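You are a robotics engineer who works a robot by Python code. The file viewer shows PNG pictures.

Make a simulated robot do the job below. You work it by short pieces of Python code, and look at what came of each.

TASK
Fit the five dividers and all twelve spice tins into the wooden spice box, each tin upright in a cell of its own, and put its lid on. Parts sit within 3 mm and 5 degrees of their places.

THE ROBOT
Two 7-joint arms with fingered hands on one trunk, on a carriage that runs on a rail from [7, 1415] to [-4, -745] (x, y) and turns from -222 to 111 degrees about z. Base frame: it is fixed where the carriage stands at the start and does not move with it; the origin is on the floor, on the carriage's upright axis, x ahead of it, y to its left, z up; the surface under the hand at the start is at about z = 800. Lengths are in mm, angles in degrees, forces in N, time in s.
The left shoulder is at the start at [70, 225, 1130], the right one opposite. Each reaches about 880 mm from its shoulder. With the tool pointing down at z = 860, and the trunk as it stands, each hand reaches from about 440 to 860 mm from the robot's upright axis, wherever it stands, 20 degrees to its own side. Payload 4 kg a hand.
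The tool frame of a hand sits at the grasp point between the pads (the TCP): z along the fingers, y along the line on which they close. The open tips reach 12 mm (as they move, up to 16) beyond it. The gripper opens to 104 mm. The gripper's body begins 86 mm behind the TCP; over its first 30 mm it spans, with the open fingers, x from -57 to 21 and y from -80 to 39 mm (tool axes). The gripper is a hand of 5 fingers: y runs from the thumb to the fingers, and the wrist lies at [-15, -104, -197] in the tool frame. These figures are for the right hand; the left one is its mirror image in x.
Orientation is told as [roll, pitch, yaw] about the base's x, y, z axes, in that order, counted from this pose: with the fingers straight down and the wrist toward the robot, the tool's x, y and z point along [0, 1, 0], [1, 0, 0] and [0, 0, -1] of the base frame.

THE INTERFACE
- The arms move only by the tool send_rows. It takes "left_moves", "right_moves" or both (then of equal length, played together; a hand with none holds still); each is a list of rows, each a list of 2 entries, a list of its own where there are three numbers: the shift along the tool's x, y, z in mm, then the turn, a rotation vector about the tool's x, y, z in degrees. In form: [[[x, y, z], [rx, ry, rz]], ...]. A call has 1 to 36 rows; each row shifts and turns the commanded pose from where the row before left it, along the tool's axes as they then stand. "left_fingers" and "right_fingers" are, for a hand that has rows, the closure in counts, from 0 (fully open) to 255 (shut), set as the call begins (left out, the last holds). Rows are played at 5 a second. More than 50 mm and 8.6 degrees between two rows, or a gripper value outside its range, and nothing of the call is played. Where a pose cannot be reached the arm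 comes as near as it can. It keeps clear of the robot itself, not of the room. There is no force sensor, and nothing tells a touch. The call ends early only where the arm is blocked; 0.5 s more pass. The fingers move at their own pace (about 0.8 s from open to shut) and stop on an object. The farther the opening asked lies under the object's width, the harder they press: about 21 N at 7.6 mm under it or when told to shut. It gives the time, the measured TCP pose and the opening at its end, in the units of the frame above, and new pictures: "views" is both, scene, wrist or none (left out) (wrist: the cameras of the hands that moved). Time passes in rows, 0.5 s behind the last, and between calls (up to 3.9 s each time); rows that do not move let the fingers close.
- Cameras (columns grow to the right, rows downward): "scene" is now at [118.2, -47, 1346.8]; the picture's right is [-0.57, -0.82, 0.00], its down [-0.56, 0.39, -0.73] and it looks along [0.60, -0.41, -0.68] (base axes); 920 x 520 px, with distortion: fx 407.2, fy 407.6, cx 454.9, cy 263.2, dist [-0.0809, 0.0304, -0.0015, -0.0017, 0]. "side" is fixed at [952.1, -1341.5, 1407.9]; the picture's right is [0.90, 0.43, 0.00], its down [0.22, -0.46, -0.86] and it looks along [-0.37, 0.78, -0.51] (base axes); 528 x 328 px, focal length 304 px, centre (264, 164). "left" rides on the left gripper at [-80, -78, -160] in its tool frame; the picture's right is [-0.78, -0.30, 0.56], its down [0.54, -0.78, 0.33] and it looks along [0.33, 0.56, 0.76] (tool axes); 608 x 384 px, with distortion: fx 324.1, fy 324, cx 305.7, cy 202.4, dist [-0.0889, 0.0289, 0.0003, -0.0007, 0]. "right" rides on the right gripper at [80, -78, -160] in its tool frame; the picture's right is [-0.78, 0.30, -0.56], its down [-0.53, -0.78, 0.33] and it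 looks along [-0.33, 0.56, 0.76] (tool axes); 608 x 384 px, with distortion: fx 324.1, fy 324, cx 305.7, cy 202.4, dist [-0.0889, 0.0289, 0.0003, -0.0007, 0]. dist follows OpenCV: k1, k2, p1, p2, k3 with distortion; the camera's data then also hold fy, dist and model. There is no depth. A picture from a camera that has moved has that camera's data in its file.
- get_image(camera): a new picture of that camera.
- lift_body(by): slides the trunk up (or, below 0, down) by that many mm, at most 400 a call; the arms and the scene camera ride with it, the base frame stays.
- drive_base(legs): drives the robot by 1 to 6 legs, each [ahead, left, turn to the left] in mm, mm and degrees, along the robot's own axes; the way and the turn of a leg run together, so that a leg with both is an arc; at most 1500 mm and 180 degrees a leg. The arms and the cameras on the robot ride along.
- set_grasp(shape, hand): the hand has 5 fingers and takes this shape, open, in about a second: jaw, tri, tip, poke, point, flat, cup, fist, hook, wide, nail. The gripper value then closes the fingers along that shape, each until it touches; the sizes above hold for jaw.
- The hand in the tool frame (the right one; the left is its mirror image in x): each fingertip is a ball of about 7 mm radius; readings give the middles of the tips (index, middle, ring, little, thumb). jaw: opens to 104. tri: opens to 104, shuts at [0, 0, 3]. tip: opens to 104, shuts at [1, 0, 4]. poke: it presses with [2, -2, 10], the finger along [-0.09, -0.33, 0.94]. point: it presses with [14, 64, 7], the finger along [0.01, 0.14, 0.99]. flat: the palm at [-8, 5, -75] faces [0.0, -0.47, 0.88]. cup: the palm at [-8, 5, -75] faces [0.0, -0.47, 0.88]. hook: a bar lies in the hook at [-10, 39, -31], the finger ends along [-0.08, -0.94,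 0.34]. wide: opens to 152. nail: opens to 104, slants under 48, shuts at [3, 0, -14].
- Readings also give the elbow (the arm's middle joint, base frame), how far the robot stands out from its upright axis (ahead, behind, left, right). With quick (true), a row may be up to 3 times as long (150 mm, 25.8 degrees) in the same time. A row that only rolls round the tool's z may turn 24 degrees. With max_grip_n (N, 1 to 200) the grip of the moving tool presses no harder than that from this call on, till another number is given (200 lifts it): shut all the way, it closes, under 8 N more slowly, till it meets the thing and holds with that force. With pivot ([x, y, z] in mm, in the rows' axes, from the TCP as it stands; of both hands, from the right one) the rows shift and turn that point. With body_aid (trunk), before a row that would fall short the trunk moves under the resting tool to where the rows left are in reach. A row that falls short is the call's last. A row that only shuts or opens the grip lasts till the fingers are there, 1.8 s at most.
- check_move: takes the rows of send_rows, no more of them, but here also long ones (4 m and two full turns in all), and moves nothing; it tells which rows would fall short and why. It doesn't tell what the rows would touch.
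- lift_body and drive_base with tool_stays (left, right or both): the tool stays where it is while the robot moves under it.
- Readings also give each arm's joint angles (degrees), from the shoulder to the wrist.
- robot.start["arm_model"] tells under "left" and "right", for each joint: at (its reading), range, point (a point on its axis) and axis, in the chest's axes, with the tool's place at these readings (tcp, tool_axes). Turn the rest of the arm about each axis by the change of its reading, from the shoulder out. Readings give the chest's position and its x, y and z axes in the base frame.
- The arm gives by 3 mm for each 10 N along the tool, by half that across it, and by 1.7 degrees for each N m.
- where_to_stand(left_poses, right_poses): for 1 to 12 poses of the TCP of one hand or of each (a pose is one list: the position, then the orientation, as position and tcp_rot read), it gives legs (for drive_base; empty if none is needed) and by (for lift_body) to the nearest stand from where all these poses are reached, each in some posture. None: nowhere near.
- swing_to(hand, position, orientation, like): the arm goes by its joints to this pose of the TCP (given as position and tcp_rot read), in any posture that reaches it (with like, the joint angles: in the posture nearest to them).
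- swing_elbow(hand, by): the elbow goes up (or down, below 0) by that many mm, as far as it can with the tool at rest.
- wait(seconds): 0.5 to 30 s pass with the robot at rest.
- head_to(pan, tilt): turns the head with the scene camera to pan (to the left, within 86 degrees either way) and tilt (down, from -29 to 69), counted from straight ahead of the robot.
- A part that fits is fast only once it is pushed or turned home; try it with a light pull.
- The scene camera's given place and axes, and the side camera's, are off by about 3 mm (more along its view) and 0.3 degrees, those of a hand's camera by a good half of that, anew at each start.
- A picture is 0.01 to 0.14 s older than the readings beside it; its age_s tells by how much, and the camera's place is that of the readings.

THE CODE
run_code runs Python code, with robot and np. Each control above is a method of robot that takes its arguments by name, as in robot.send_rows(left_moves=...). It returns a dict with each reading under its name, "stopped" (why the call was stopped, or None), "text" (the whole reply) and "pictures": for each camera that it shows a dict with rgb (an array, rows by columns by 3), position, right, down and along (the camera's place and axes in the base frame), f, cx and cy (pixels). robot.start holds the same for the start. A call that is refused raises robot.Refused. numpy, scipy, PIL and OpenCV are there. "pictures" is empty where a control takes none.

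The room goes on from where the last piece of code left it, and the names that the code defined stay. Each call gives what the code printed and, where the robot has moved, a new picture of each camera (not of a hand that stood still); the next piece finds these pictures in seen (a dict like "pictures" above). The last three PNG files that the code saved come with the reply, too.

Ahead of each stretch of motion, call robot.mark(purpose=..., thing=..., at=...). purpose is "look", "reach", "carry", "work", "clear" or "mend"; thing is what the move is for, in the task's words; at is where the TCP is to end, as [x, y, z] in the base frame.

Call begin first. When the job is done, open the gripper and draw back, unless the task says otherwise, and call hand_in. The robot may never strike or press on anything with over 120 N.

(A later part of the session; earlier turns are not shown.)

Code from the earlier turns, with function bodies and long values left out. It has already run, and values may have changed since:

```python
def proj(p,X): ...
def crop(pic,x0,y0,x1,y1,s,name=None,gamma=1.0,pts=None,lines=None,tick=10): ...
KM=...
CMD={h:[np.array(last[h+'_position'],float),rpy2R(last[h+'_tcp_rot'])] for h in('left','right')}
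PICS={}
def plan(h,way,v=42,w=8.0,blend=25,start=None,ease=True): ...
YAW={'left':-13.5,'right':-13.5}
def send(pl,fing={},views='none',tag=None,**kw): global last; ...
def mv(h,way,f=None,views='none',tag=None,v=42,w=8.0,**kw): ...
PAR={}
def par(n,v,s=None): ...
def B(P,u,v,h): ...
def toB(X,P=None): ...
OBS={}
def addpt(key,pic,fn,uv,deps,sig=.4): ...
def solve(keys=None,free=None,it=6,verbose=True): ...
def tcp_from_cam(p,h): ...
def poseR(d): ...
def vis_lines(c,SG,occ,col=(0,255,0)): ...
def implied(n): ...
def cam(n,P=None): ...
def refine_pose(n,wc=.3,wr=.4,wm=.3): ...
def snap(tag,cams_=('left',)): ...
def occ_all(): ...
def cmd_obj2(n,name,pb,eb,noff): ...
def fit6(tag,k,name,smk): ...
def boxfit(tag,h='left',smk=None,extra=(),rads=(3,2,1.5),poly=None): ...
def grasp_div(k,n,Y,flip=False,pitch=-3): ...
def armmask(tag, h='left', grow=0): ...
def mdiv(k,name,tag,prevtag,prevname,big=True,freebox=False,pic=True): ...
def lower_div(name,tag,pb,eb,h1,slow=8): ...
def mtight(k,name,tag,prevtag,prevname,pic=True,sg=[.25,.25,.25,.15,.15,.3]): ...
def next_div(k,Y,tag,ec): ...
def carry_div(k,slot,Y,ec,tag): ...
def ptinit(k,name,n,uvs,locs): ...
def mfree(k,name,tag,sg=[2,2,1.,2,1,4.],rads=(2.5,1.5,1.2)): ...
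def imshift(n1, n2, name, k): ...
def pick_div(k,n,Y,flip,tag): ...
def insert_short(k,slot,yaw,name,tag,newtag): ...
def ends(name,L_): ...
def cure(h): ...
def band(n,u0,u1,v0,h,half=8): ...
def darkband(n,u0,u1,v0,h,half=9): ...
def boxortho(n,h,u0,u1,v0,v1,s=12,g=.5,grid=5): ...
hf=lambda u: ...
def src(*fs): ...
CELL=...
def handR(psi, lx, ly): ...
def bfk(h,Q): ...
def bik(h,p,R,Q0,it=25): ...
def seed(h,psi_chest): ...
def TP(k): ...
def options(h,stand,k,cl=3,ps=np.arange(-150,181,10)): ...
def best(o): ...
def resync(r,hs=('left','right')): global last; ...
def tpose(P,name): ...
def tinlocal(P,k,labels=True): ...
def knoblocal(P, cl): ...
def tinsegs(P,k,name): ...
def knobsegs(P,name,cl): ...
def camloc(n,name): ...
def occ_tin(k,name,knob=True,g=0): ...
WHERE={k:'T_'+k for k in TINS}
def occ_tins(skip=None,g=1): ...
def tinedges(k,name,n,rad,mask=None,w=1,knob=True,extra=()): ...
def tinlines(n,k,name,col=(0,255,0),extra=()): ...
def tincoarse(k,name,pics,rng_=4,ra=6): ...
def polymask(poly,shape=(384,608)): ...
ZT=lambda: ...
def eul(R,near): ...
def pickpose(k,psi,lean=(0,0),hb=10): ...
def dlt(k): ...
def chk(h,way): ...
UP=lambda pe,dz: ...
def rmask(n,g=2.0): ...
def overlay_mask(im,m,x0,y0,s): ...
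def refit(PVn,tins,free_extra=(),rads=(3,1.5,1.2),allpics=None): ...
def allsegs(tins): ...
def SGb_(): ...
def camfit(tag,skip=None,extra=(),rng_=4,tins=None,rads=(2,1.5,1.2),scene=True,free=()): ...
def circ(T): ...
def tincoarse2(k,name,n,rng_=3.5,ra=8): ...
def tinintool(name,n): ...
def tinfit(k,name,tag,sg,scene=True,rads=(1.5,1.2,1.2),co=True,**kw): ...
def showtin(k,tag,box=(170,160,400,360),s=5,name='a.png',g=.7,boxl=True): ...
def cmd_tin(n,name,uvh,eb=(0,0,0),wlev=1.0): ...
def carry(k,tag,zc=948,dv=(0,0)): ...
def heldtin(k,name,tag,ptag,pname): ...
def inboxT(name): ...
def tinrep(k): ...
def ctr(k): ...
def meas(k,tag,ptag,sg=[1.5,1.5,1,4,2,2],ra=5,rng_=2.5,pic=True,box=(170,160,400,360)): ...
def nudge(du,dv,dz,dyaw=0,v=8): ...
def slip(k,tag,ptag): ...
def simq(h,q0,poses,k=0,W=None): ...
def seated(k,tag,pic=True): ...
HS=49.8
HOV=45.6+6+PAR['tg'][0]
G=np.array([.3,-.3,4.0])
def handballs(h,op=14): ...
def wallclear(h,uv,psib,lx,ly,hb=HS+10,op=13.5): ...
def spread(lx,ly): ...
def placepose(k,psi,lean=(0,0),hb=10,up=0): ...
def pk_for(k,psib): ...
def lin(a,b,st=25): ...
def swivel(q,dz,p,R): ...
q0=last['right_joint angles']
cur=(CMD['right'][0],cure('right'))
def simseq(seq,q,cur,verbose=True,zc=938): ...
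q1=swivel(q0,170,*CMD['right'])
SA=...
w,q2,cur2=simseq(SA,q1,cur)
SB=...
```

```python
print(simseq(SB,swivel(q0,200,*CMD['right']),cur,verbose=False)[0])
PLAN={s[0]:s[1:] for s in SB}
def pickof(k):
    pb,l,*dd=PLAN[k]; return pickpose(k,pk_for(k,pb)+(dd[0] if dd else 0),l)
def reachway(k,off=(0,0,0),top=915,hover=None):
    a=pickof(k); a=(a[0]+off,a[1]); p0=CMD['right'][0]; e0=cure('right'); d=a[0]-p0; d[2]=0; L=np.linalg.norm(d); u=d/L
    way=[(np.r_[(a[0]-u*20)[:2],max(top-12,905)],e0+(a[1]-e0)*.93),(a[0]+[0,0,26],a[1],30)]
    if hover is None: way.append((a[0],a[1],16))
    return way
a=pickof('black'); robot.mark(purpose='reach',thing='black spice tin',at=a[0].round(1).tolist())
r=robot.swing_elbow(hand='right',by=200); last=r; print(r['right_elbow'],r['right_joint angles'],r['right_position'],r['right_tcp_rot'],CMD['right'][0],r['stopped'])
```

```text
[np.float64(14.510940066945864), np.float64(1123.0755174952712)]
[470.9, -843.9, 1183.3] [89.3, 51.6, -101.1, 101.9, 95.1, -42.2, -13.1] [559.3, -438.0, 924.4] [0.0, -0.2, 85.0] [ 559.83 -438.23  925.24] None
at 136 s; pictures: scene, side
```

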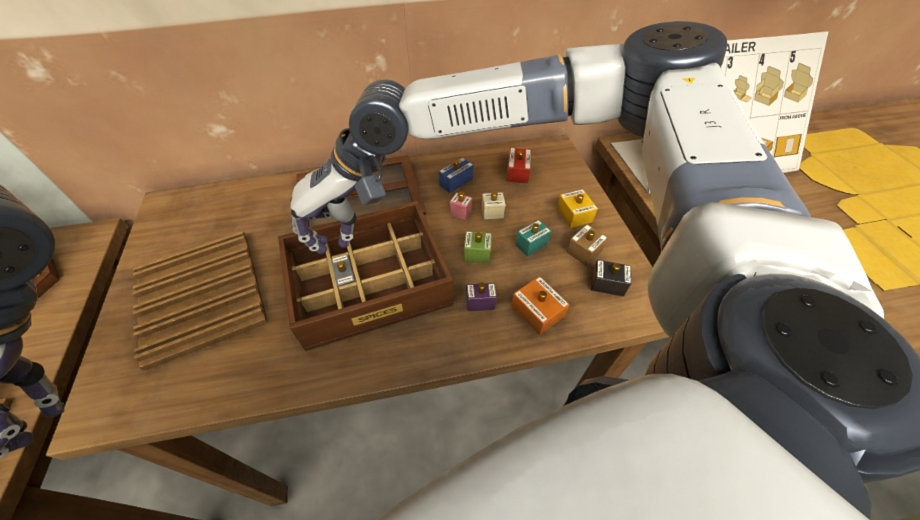

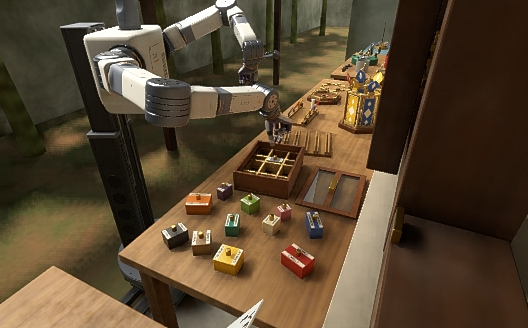

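```python
def reach(k,tag,off=(.7,0,.5),f=172):
    a=pickof(k); robot.mark(purpose='reach',thing=k+' spice tin',at=a[0].round(1).tolist())
    way=reachway(k,off); pl=plan('right',way); o=simq('right',last['right_joint angles'],pl[0]); print('rows',len(pl[0]),'margin %.0f'%min(x[2] for x in o),'elbow z %.0f'%min(x[3][2] for x in o))
    assert min(x[2] for x in o)>3
    send({'right':pl},{'right':f}); snap(tag,['scene','right']); return pregrasp(k,tag)
def pregrasp(k,tag):
    n=tag+':right'; camfit(tag,None); m=rmask(n)
    for rad in(1.5,1.2):
        tinedges(k,WHERE[k],n,rad,m,1,knob=True)
        solve([x for x in OBS if OBS[x]['pic']==n or WHERE[k] in OBS[x]['deps']],free=['n_'+n,WHERE[k],'S_'+k],it=3,verbose=False)
    pt,Rt=tinintool(WHERE[k],n); T=np.array(PICS[n]['read']['right_fingertips'])[[0,1,4]]; ax=Rt[:,2]; hb=(G[2]-pt[2])/ax[2]
    print(k,PAR[WHERE[k]].round(2),PAR['S_'+k].round(2),'knob in tool',(pt+ax*hb)[:2].round(2),'balls over top %.1f'%hb,((T-pt)@ax).round(1))
    showtin(k,tag,(170,160,400,360),4); return pt+ax*hb,hb
kn,hb=reach('black','k1')
```

```text
rows 15 margin 24 elbow z 1182
right pos [ 467.4 -891.7  855.3] rot [-0.1, 0.1, 79.7] err [ 0.96 -0.11  0.52] [-0.12 -0.08  0.22] open 33.1 
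   q [88.2, 115.5, -112.4, 103.7, 125.6, -56.5, -85.3] tips [[8.6, 24.1, 4.4], [-9.0, 24.8, 3.3], [0.4, -24.1, 2.2]]
t 139.3 chest [-3.6, -538.5, 1184.0] stopped None
cam [ 0.69 -1.05  1.04 -0.07 -0.04 -0.02] +- [0.13 0.15 0.14] implied-cmd [0.83 1.37 0.4 ] implied-read [-0.12  1.48 -0.12] edges 521
black [ 465.33 -891.67   64.4 ] [58.11 40.15] knob in tool [ 1.64 -1.9 ] balls over top 10.8 [10.4 11.5 12.7]
at 139 s; pictures: scene, right, side, a.png
```

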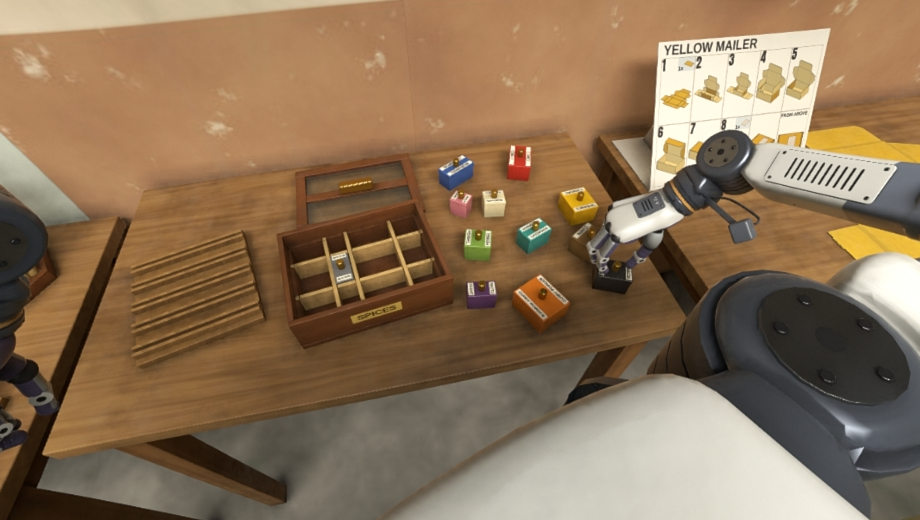

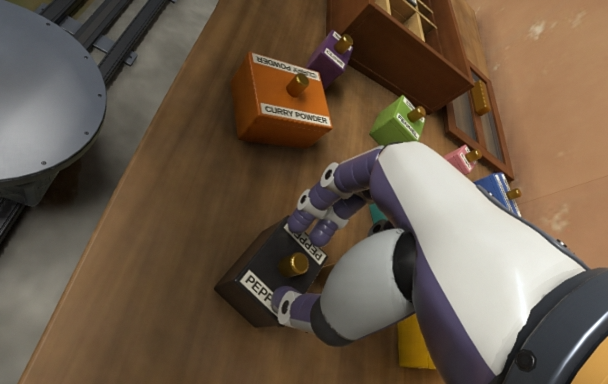

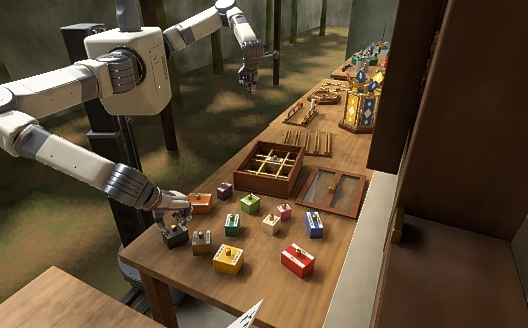

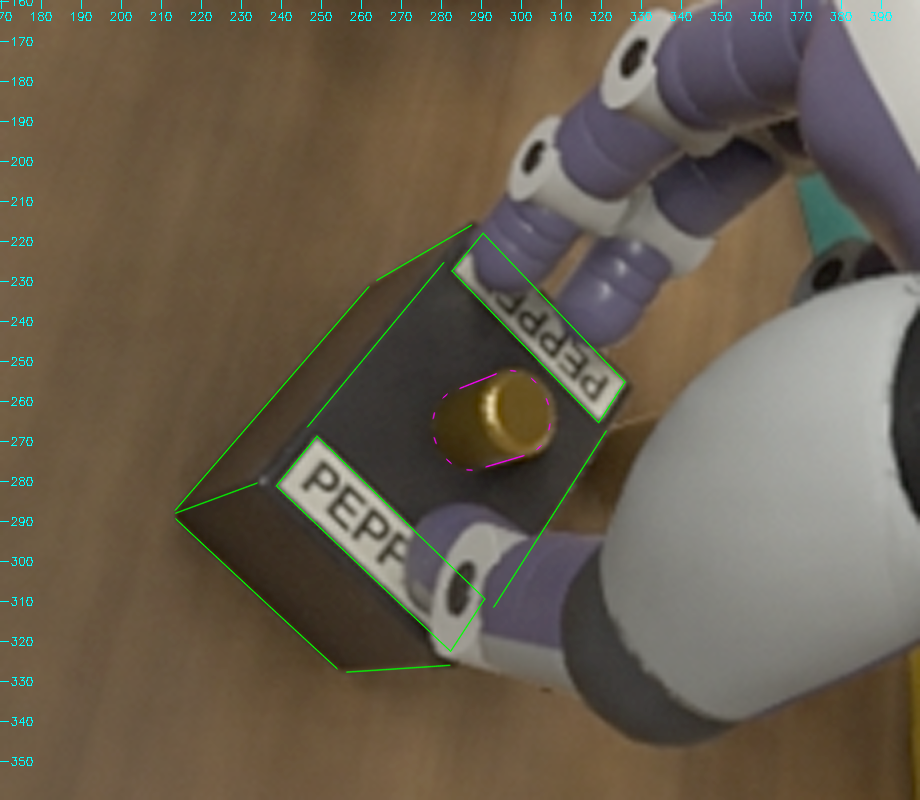

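```python
def close(k,tag,ptag,kn,hb,hbt=9.6,N=10,n=5):
    pi,Ri=implied(ptag+':right'); d=Ri@np.r_[kn[:2]-G[:2],0]; d[2]-=hb-hbt
    p=CMD['right'][0]+d; R=CMD['right'][1]
    send({'right':([(p,R)]*n,YAW['right'])},{'right':255},max_grip_n=N); snap(tag,['scene','right'])
    camfit(tag,k); t=PAR['T_'+k]; par('G_'+k,[t[0],t[1],ZT(),t[2],0,0])
    tinfit(k,'G_'+k,tag,[3,3,.3,5,1.5,1.5],ra=10); print('moved',(PAR['G_'+k][[0,1,3]]-t).round(1)); showtin(k,tag,(170,160,400,360),4)
close('black','k2','k1',kn,hb)
```

```text
right pos [ 465.8 -891.6  853.9] rot [-0.1, 0.2, 79.7] err [0.96 1.32 0.36] [-0.21 -0.06  0.22] open 4.6 
   q [88.1, 115.7, -112.5, 103.8, 125.6, -56.4, -85.5] tips [[8.8, 6.2, 5.1], [-9.2, 9.2, 4.5], [0.7, -14.9, 3.2]]
t 140.8 chest [-3.5, -538.3, 1184.0] stopped None
cam [ 1.3  -0.94  1.26 -0.08  0.06  0.01] +- [0.2  0.21 0.17] implied-cmd [1.75 2.37 0.26] implied-read [ 0.79  1.05 -0.09] edges 402
coarse [ 4.55 -0.5   0.    0.  ]
G_black [ 465.05 -891.94  840.27   64.9     0.36    0.21] +- [0.13 0.1  0.23 0.2  0.25 0.24] 
  knob axis at ball height (tool) [ 1.21 -1.62] tips circle [-1.79 -1.84] 13.3 balls over top 9.3
moved [-0.3 -0.3  0.5]
at 141 s; pictures: scene, right, side, a.png
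```

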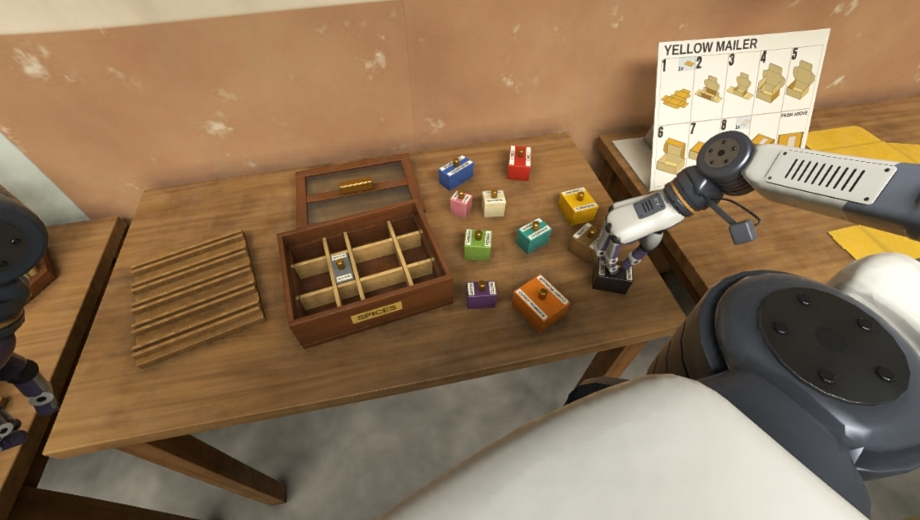

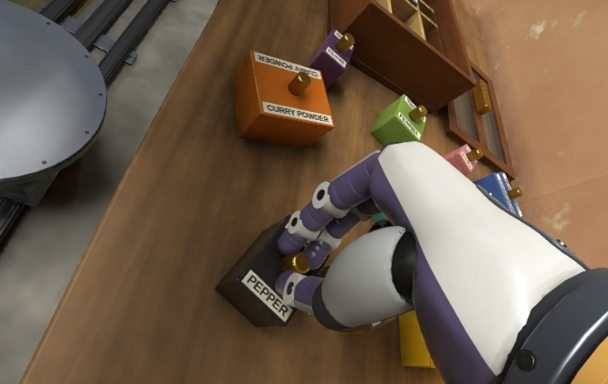

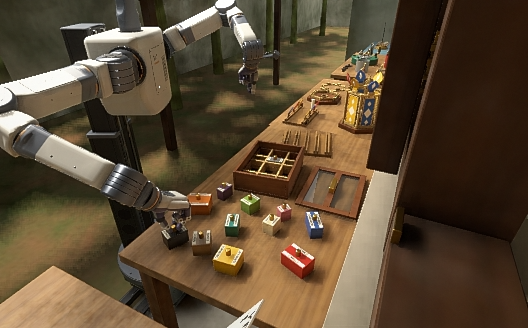

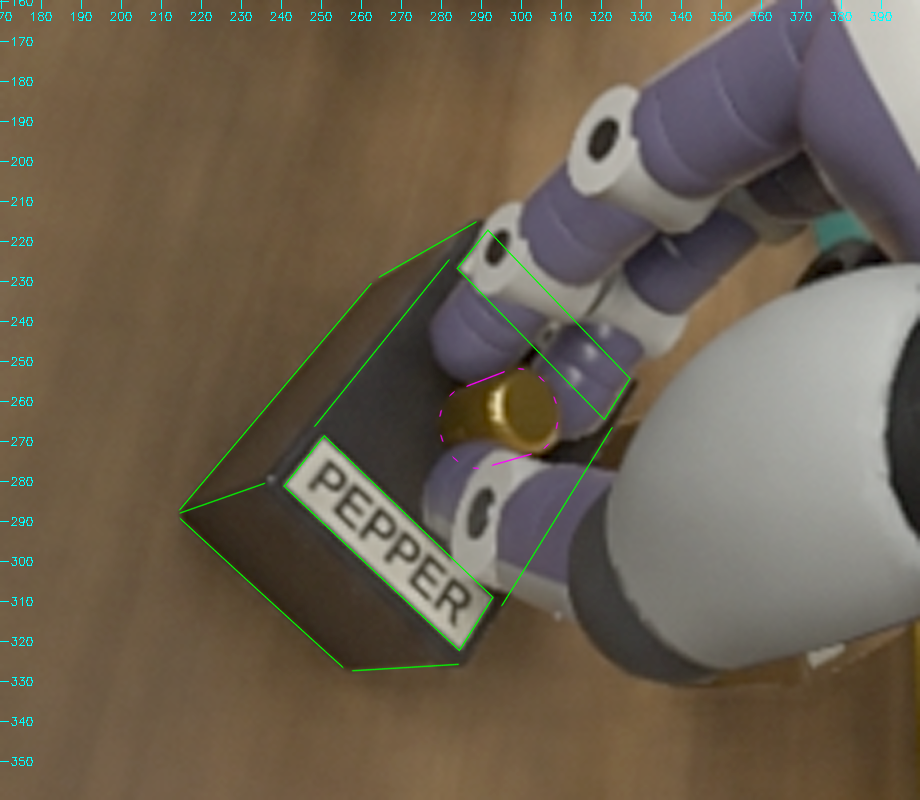

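```python
def carryway(k,tag,zc=941,dv=(0,0),dpsi=0):
    n=tag+':right'; p0=CMD['right'][0].copy(); e0=cure('right'); p1,e1=cmd_tin(n,WHERE[k],(*(ctr(k)+dv),HOV),wlev=0,dpsi=dpsi)
    p1=p1+0.7*(implied(n)[0]-PICS[n]['cmd']['right'][0])+[.5,0,0]
    d=p1-p0; d[2]=0; L=np.linalg.norm(d); u=d/L; zc=max(zc,p1[2]+26)
    fr=min(.45,50/L)
    return [(p0+[0,0,26],e0,18),(np.r_[(p0+u*min(14,L*.08))[:2],zc-14],e0+(e1-e0)*.06,36),(np.r_[(p0+d*fr)[:2],zc],e0+(e1-e0)*fr),(np.r_[(p1-u*12)[:2],zc],e0+(e1-e0)*.96),(np.r_[p1[:2],zc-8],e1,26),(p1,e1,18)]
def cmd_tin(n,name,uvh,eb=(0,0,0),wlev=1.0,dpsi=0):
    pi,Ri=implied(n); p,R=tpose(PAR,name); d=PAR[name]; a=PAR['box'][2]+eb[0]; a+=180*np.round((d[3]-a)/180)+dpsi
    Rd=poseR([0,0,0,a,(1-wlev)*d[4]+eb[1],(1-wlev)*d[5]+eb[2]]); dR=Rd@R.T
    pc,Rc=PICS[n]['cmd']['right']; Rn=dR@Rc
    return pc+(B(PAR,*uvh)+dR@(pi-p)-pi),eul(Rn,eul(Rc,YAW['right'])[2]+a-d[3])
def carry(k,tag,ptag,**kw):
    way=carryway(k,ptag,**kw); pl=plan('right',way); o=simq('right',last['right_joint angles'],pl[0]); print('rows',len(pl[0]),'margin %.0f'%min(x[2] for x in o),'elbow z %.0f'%min(x[3][2] for x in o),way[-1][1])
    assert min(x[2] for x in o)>3
    robot.mark(purpose='carry',thing=k+' spice tin',at=(way[-1][0]-[0,0,HOV-HS]).round(1).tolist())
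    send({'right':pl}); snap(tag,['scene','right']); meas(k,tag,ptag,sg=[2,2,1.2,8,3,3],ra=12,rng_=3.5)
    c=proj(cam(tag+':scene'),PAR[WHERE[k]][:3])[0].astype(int); crop(cam(tag+':scene'),c[0]-50,c[1]-45,c[0]+50,c[1]+45,7,'b.png',gamma=.7,lines=tinlines(tag+':scene',k,WHERE[k]))
carry('black','k3','k2')
```

```text
rows 15 margin 15 elbow z 1149 [ 0.    0.   22.45]
right pos [ 580.9 -554.3  915. ] rot [0.0, -0.7, 22.9] err [0.38 8.87 9.66] [ 0.27 -0.65  0.45] open 3.3 
   q [75.7, 66.7, -87.6, 122.1, 44.7, -66.2, 67.8] tips [[10.0, 9.1, 5.2], [-8.6, -0.2, -0.1], [3.5, -11.7, 3.3]]
t 144.4 chest [-4.9, -535.6, 1186.0] stopped None
cam [ 0.17 -2.23 -2.72  0.22 -0.03  0.11] +- [0.2 0.2 0.1] implied-cmd [-0.05  8.99 10.35] implied-read [-0.43  0.12  0.68] edges 1146
rigid [  7.18 -81.97 101.07   0.35  -0.73  -0.91]
coarse [ 4.22 -1.5   3.   -7.  ]
H_black_k3 [ 577.21 -550.84  901.99    0.53    1.78    0.24] +- [0.29 0.15 0.61 0.27 0.32 0.43] 
  knob axis at ball height (tool) [ 4.   -1.84] tips circle [ 2.99 -0.12] 11.6 balls over top 10.9
black top [  6.1  -79.15 100.93] yaw -7.3 top leans (u,v) deg [ 0.  -1.8] bottom off centre [ 0.19 12.38] low h 61.0 gaps near,far,right,left [ -0.4  -0.8  10.8 -14. ]
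at 144 s; pictures: scene, right, side, a.png, b.png
```

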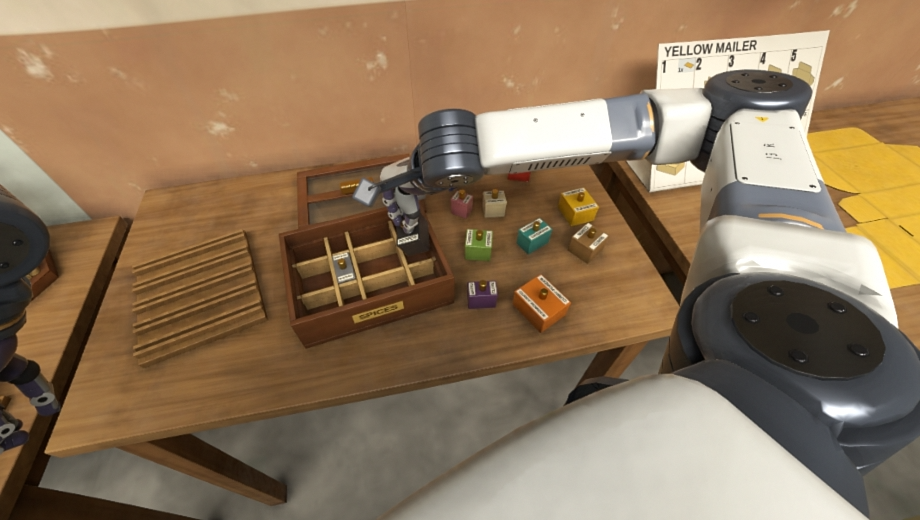

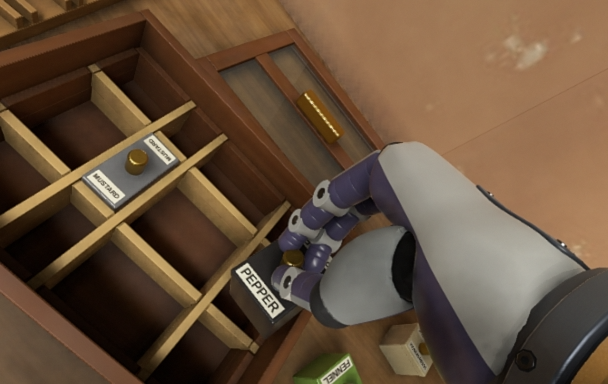

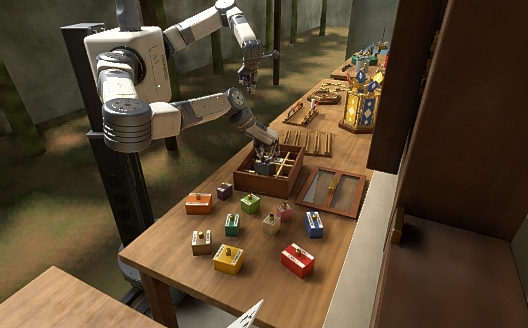

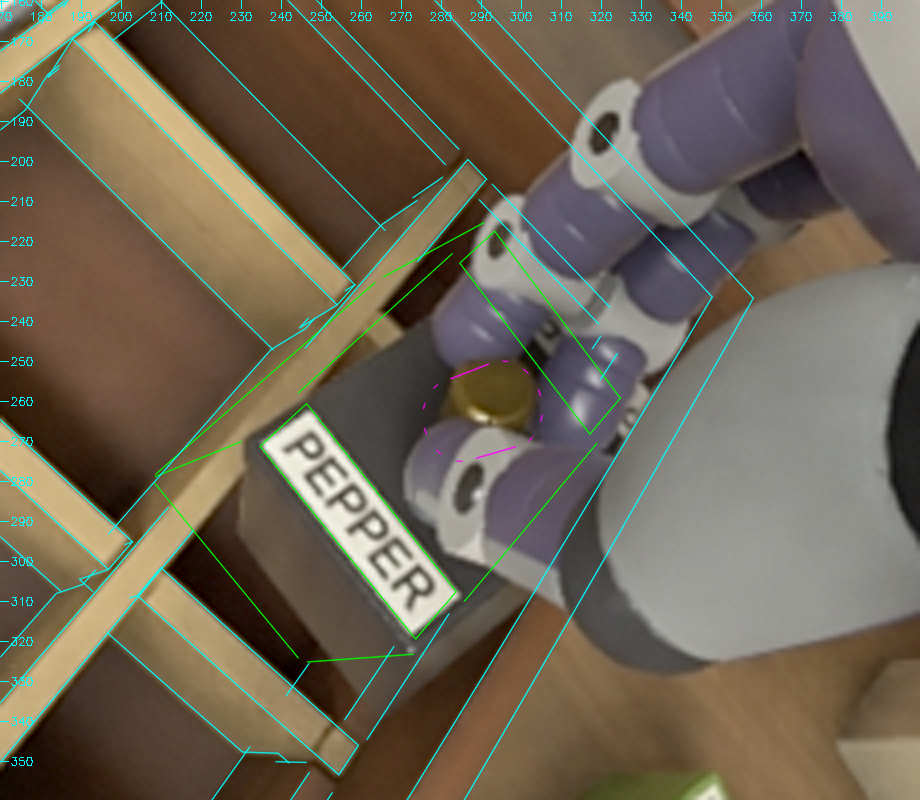

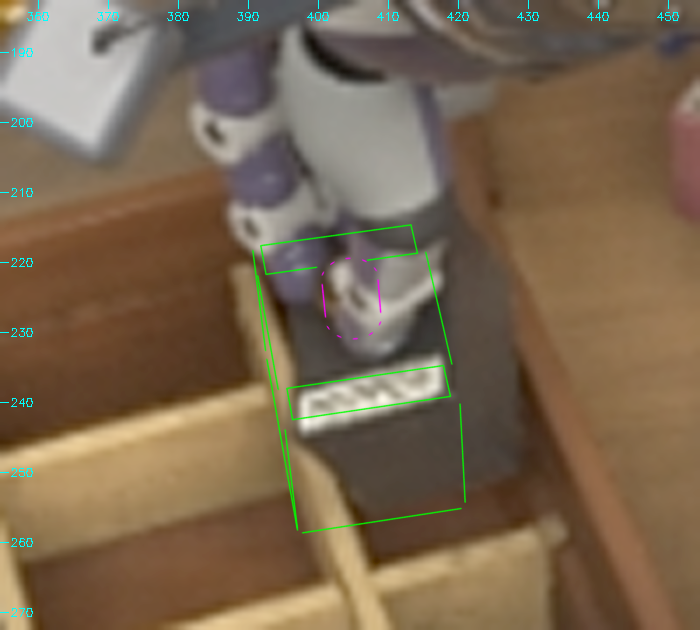

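```python
print(last['text']); print(CMD['right'][0])
snap('k3b',['scene','right','side'])
print(PICS['k3b:right']['raw']['position'],PICS['k3:right']['raw']['position'],tcp_from_cam(PICS['k3b:right']['raw'],'right')[0])
crop(PICS['k3b:right'],190,190,390,384,5,'a.png',gamma=.6)
crop(PICS['k3b:scene'],360,180,470,290,8,'b.png',gamma=.6)
crop(PICS['k3b:side'],225,125,315,205,10,'c.png',gamma=.6);
```

```text
t: 144.4
left_position: [317.0, -149.2, 997.1]
left_tcp_rot: [0.0, 0.3, 128.9]
left_opening: 14.3
left_shape: tri
left_fingertips: [[-8.2, 14.2, 4.8], [9.6, 14.6, 3.8], [25.1, -6.8, -55.2], [35.8, -8.1, -62.3], [-0.1, -14.1, 3.2]]
left_joint angles: [115.9, 30.4, -120.1, 109.5, -77.2, 104.8, -6.4]
left_elbow: [144.6, -44.2, 1306.7]
right_position: [580.9, -554.3, 915.0]
right_tcp_rot: [0.0, -0.7, 22.9]
right_opening: 3.3
right_shape: tri
right_fingertips: [[10.0, 9.1, 5.2], [-8.6, -0.2, -0.1], [-24.7, -5.3, -64.7], [-37.2, -6.2, -71.2], [3.5, -11.7, 3.3]]
right_joint angles: [75.7, 66.7, -87.6, 122.1, 44.7, -66.2, 67.8]
right_elbow: [421.7, -924.6, 1146.4]
right joints allow a turn about the tool's z of: [110.0, -220.0]
trunk travel left (down, up): [-680.0, 260.0]
robot x, y, heading: [-0.3, -540.2, 25.5]
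stands out: [1058.0, 299.0, 2012.0, 594.0]
chest position: [-4.9, -535.6, 1186.0]
chest axes: [[0.9029, 0.4298, 0.0006], [-0.4298, 0.9029, -0.0027], [-0.0017, 0.0021, 1.0]]
head pan, tilt: [-38.0, 52.0]
[ 580.52 -563.17  905.34]
[ 475.3 -511.3 1075.9] [ 475.3 -511.3 1075.9] [ 580.38 -553.67  917.  ]
at 144 s; pictures: a.png, b.png, c.png
```

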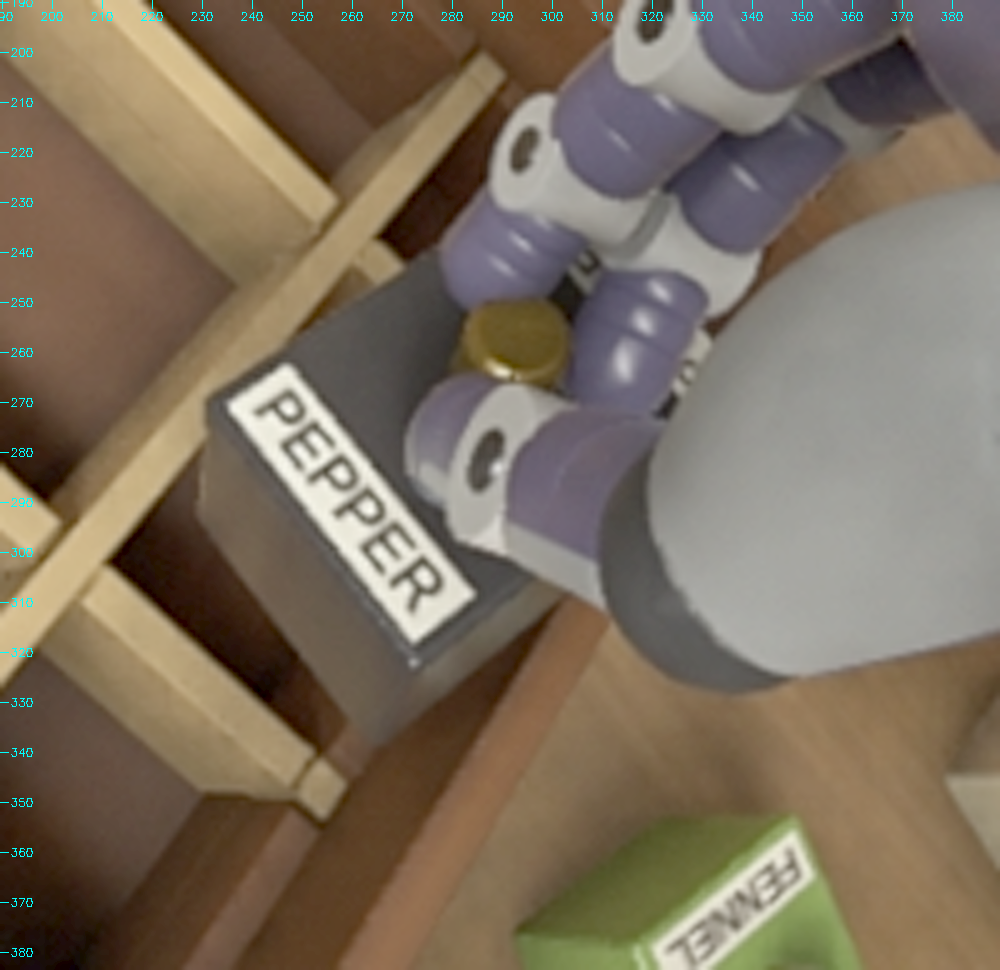

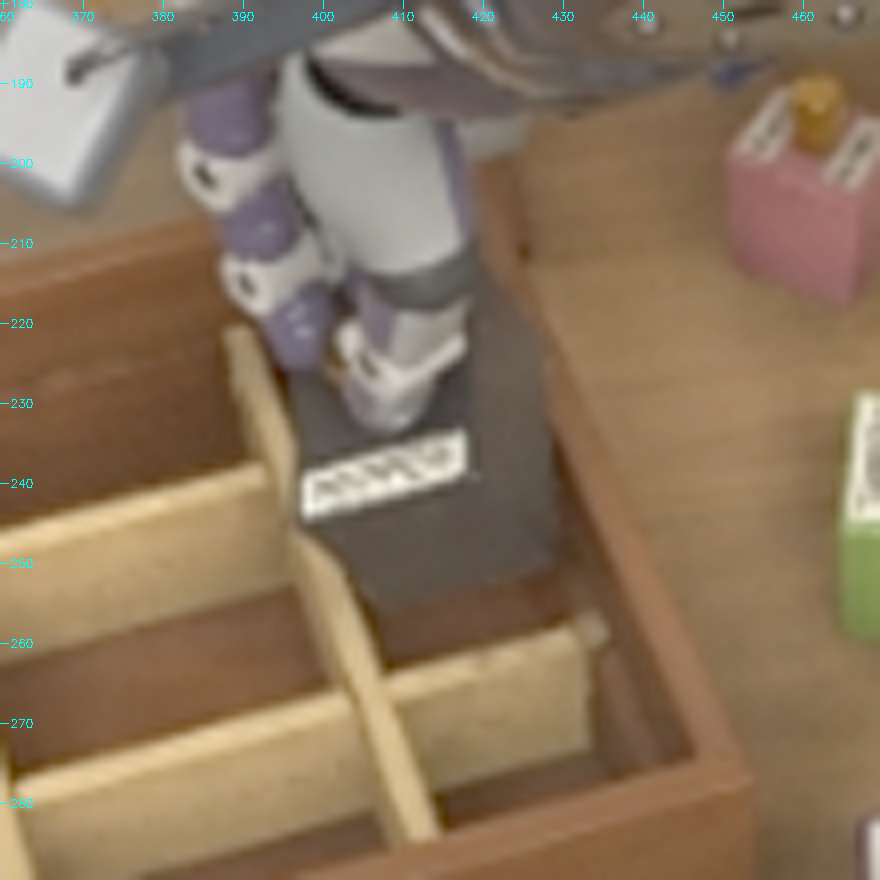

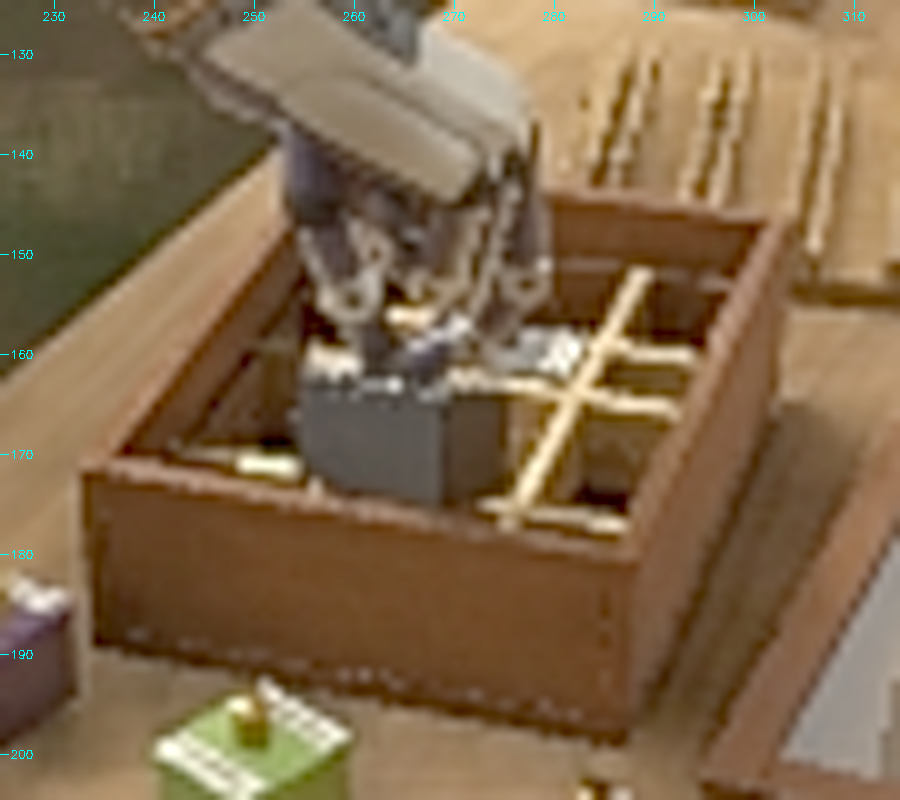

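```python
n='k3b:right'; s_='k3b:scene'; refine_pose(n,.4,.6,0); camfit('k3b','black')
k='black'; name='H_black_x'; par(name,PAR[WHERE[k]],[10,10,10,20,30,30]); WHERE[k]=name
def tp(P,k,name,loc): p,R=tpose(P,name); return np.array(loc,float)@R.T+p
a,b=PAR['S_black']/2; H=PAR['tg'][0]; i1,i2,lw=PAR['tl']
addpt(('m',n),n,lambda P:tp(P,k,name,[(-a+.3,-b+.3,0),(-a,b,0),(-a,b,-H),(-a,-b,-H),(-a+i2,b-i1,0),(-a+i2+lw,b-i1,0),(-a+i2+lw,-b+i1,0),(-a+i2,-b+i1,0),(0,0,14)]),[(272,322),(230.7,270),(229.3,292),(264,339.5),(235,270),(246.5,262),(284.5,308.5),(272.5,318),(293,255.5)],[name],.7)
addpt(('m',s_),s_,lambda P:tp(P,k,name,[(-a+i2,b-i1,0),(-a+i2+lw,b-i1,0),(-a+i2+lw,-b+i1,0),(-a+i2,-b+i1,0),(-a,-b,-H)]),[(397.5,245),(397,240),(417.5,233.5),(418,238.5),(429.3,250)],[name],.7)
solve([('m',n),('m',s_)],free=[name],it=15)
tinfit(k,name,'k3b',[2,2,2,3,3,3],co=False); tinrep(k)
p,R=tpose(PAR,name); print([toB(p+R@[s*a,t*b,-H]).round(1).tolist() for s in(1,-1) for t in(1,-1)])
showtin(k,'k3b',(190,190,390,384),5); crop(cam(s_),360,180,470,290,8,'b.png',gamma=.6,lines=tinlines(s_,k,name)+vis_lines(cam(s_),SGb_(),occ_all()+occ_tins(g=0),(0,255,255)));
```

```text
cam [-0.76 -0.15 -1.17  0.04  0.21 -0.06] +- [0.2  0.19 0.09] implied-cmd [-0.44  9.46 11.41] implied-read [-0.82  0.6   1.75] edges 1182
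median |r| 0.5531157692178112 n 28
H_black_x [ 577.7  -553.92  903.57  -11.41  -22.7    -9.15] +- [0.23 0.14 0.46 0.29 0.24 0.27] 
  knob axis at ball height (tool) [ 5.32 -1.38] tips circle [ 2.99 -0.12] 11.6 balls over top 11.4
black top [  6.17 -82.27 102.51] yaw -19.3 top leans (u,v) deg [-1.4 23.6] bottom off centre [ 1.22 -8.13] low h 54.8 gaps near,far,right,left [ -1.8  -4.2 -11.4   4.9]
[[40.9, -88.7, 63.3], [28.7, -123.7, 78.8], [-14.4, -73.2, 54.8], [-26.7, -108.1, 70.3]]
at 144 s; pictures: a.png, b.png
```

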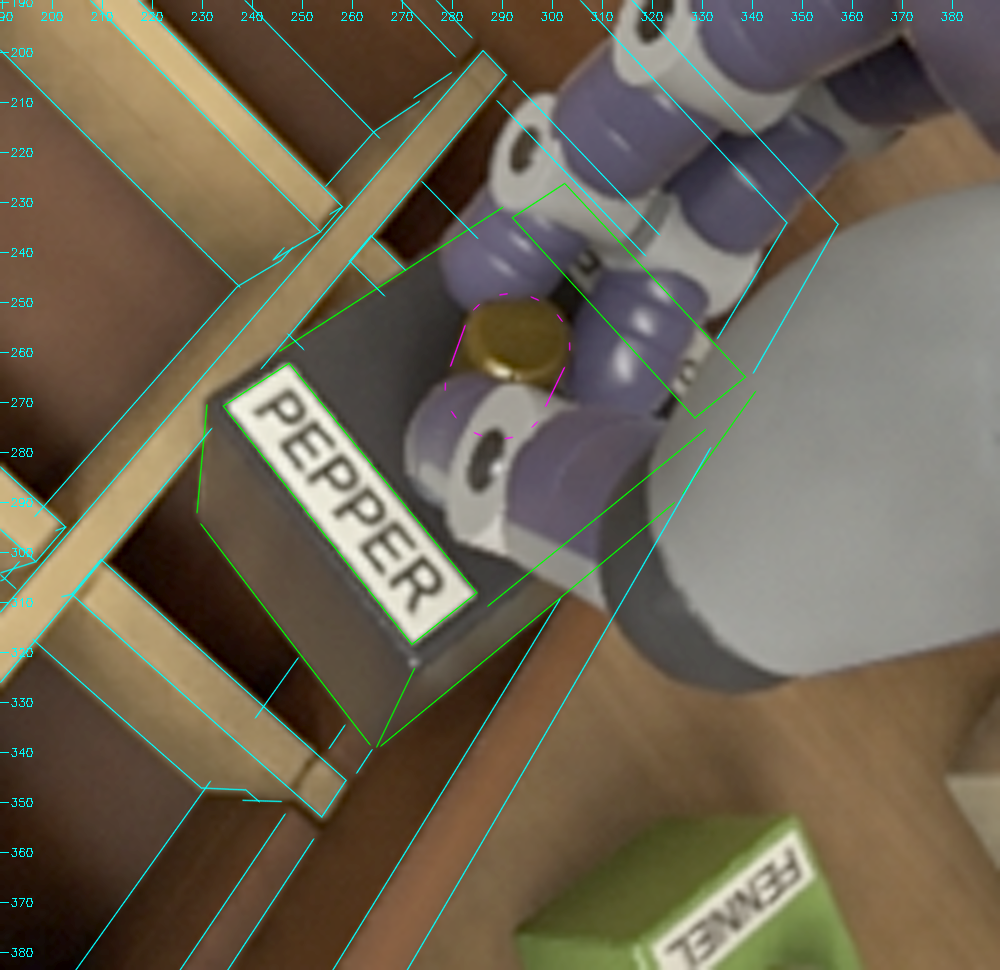

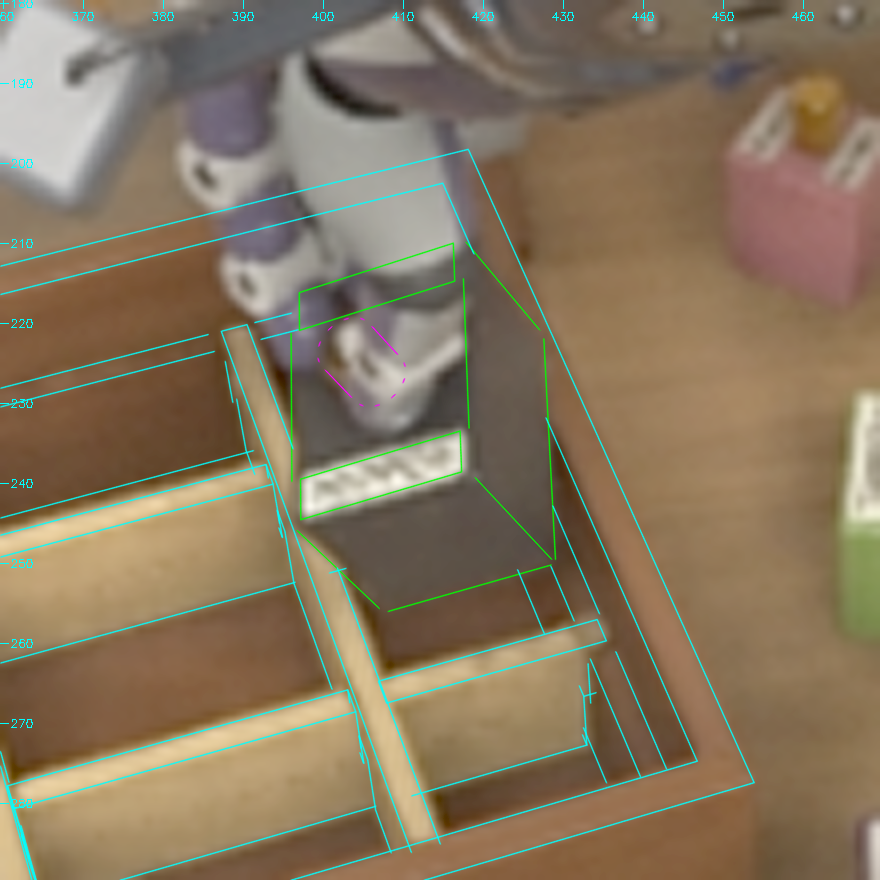

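```python
p=CMD['right'][0].copy(); e=cure('right')
robot.mark(purpose='mend',thing='black spice tin',at=[580,-555,945])
r=mv('right',[(p+[0,7,14],e,10),(p+[0,8,38],e,14)]); snap('k4',['scene','right'])
print(slip('black','k4','k3b'))
meas('black','k4','k3b',sg=[2,2,2,5,5,5],ra=5); crop(PICS['k4:right'],190,190,390,384,5,'b.png',gamma=.6);
```

```text
right pos [ 581.  -554.1  943.1] rot [0.1, 0.2, 22.4] err [ 0.48  1.07 -0.24] [ 0.02  0.22 -0.05] open 0.8 
   q [78.4, 66.6, -85.1, 122.7, 49.8, -70.1, 65.8] tips [[10.0, 9.8, 4.9], [-10.7, -3.6, -0.8], [3.5, -8.1, 2.2]]
t 145.8 chest [-2.3, -538.7, 1186.3] stopped None
('slip px,px,deg', array([ 2.69, -4.03, -1.87]), 0.452)
cam [-1.23  0.54  0.49 -0.09  0.15 -0.11] +- [0.21 0.22 0.09] implied-cmd [-0.44  0.53 -0.97] implied-read [-0.92 -0.53 -0.73] edges 1219
rigid [  5.83 -83.22 128.17 -19.4   -0.36  23.83]
coarse [ 2.67  2.5  -2.5  -4.  ]
H_black_k4 [ 579.38 -557.35  930.01  -14.02  -22.13   -6.  ] +- [0.36 0.22 0.62 0.46 0.45 0.54] 
  knob axis at ball height (tool) [ 1.81 -0.14] tips circle [-0.63  3.53] 12.3 balls over top 11.1
black top [  7.37 -85.89 128.94] yaw -21.9 top leans (u,v) deg [ 2.4 22.1] bottom off centre [ -0.21 -10.75] low h 82.4 gaps near,far,right,left [ -3.6  -3.2 -15.7   5.8]
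at 146 s; pictures: scene, right, side, a.png, b.png
```

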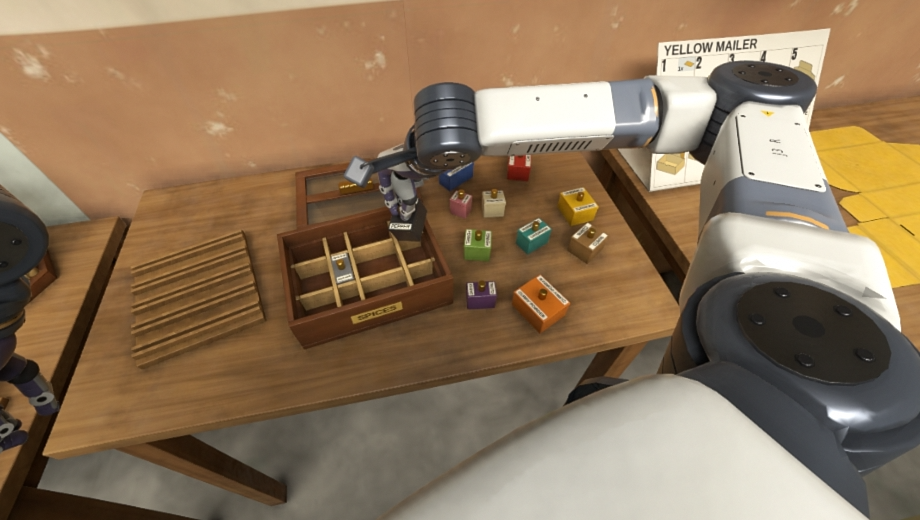

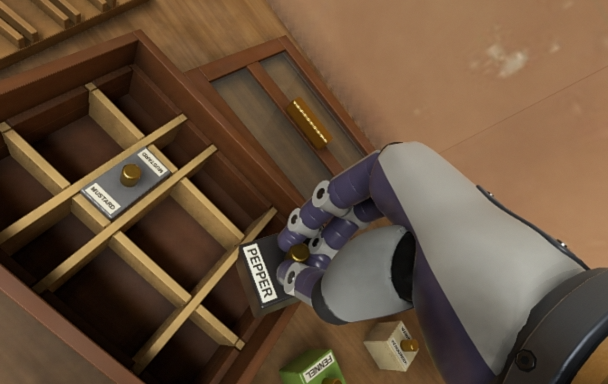

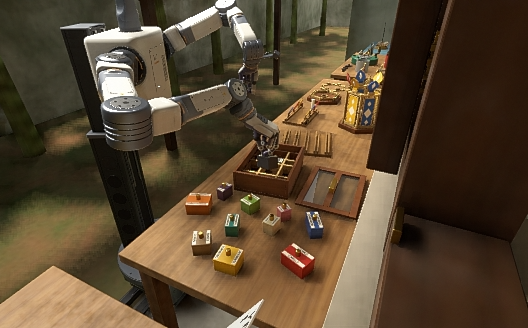

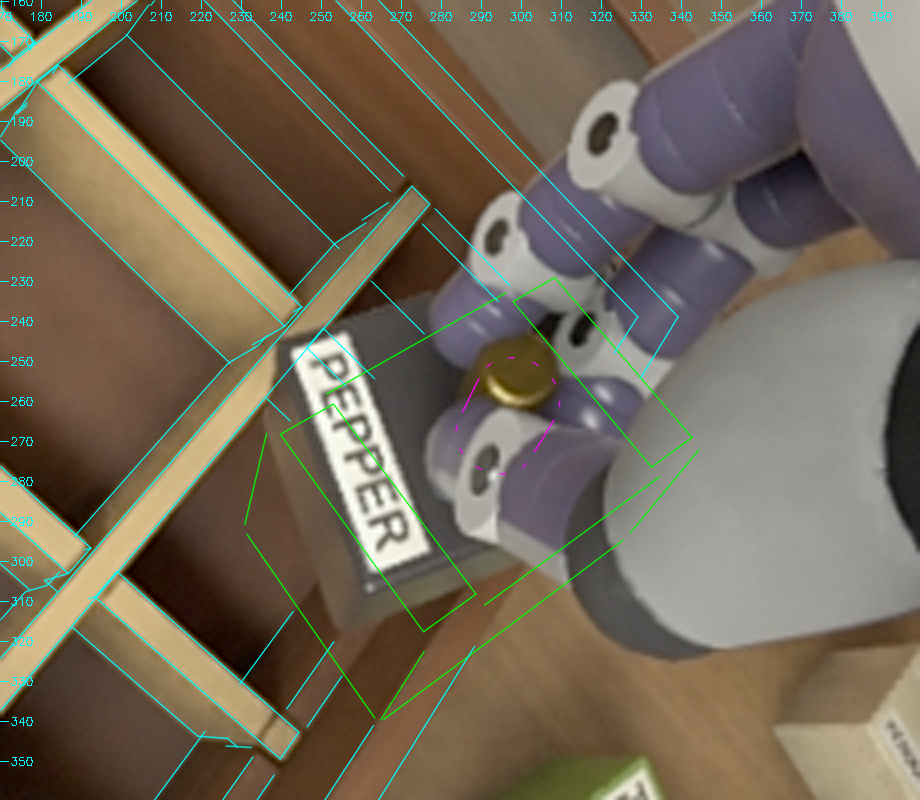

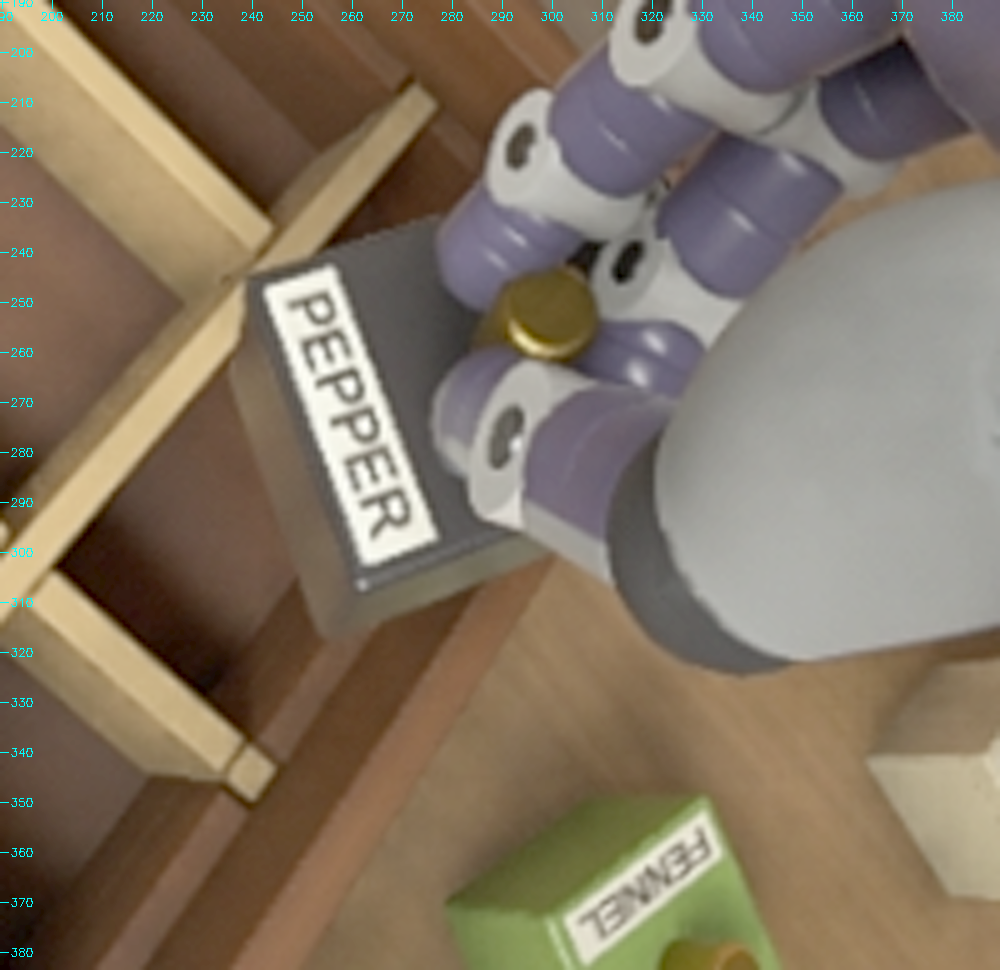

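```python
snap('k4b',['scene','right']); n='k4b:right'; s_='k4b:scene'
print('picture change',np.abs(PICS[n]['rgb'][235:320,230:330].astype(float)-PICS['k4:right']['rgb'][235:320,230:330]).mean())
camfit('k4b','black'); name='H_black_y'; par(name,PAR[WHERE[k]],[10,10,10,30,30,30]); WHERE[k]=name
addpt(('m',n),n,lambda P:tp(P,k,name,[(-a+.3,-b+.3,0),(-a,b,0),(-a,b,-H),(-a,-b,-H),(-a+i2,b-i1,0),(-a+i2+lw,b-i1,0),(-a+i2+lw,-b+i1,0),(-a+i2,-b+i1,0),(0,0,14)]),[(262,306.5),(239,244.5),(235.5,265),(257,318),(242.3,246.3),(255.7,242.6),(277.2,297.2),(262.5,302.3),(300,251.5)],[name],.7)
solve([('m',n)],free=[name],it=15); OBS.pop(('m',n))
tinfit(k,name,'k4b',[2,2,2,3,3,3],co=False); tinrep(k)
p,R=tpose(PAR,name); print([toB(p+R@[s*a,t*b,-H]).round(1).tolist() for s in(1,-1) for t in(1,-1)])
pt,Rt=tinintool(name,n); T=np.array(last['right_fingertips'])[[0,1,4]]; L=(T-pt)@Rt; print('tips in tin frame',L.round(1),np.hypot(L[:,0],L[:,1]).round(1)); print('tin axis in tool',Rt[:,2].round(2))
showtin(k,'k4b',(190,190,390,384),5); crop(cam(s_),360,170,470,280,8,'b.png',gamma=.6,lines=tinlines(s_,k,name));
```

```text
picture change 2.5343529411764707
cam [-1.24  0.59  0.52 -0.08  0.15 -0.12] +- [0.21 0.22 0.1 ] implied-cmd [-0.42  0.53 -1.01] implied-read [-0.9  -0.54 -0.77] edges 1214
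median |r| 0.5961226578680063 n 18
H_black_y [ 582.68 -553.15  931.75  -26.89  -12.7   -15.79] +- [0.28 0.17 0.49 0.35 0.31 0.29] 
  knob axis at ball height (tool) [3.5  2.81] tips circle [-0.63  3.53] 12.3 balls over top 9.0
black top [ 11.21 -82.18 130.69] yaw -34.8 top leans (u,v) deg [-5.9 18.8] bottom off centre [ 9.34 -4.78] low h 81.7 gaps near,far,right,left [  5.  -13.7 -13.4  -3.8]
[[50.4, -93.5, 97.2], [28.0, -125.7, 106.0], [2.4, -64.5, 81.7], [-19.9, -96.7, 90.6]]
tips in tin frame [[ -0.5   9.9   8.5]
 [  6.3 -14.4   7. ]
 [ -7.4  -8.1   9.1]] [ 9.9 15.7 10.9]
tin axis in tool [ 0.34 -0.02 -0.94]
at 146 s; pictures: a.png, b.png
```

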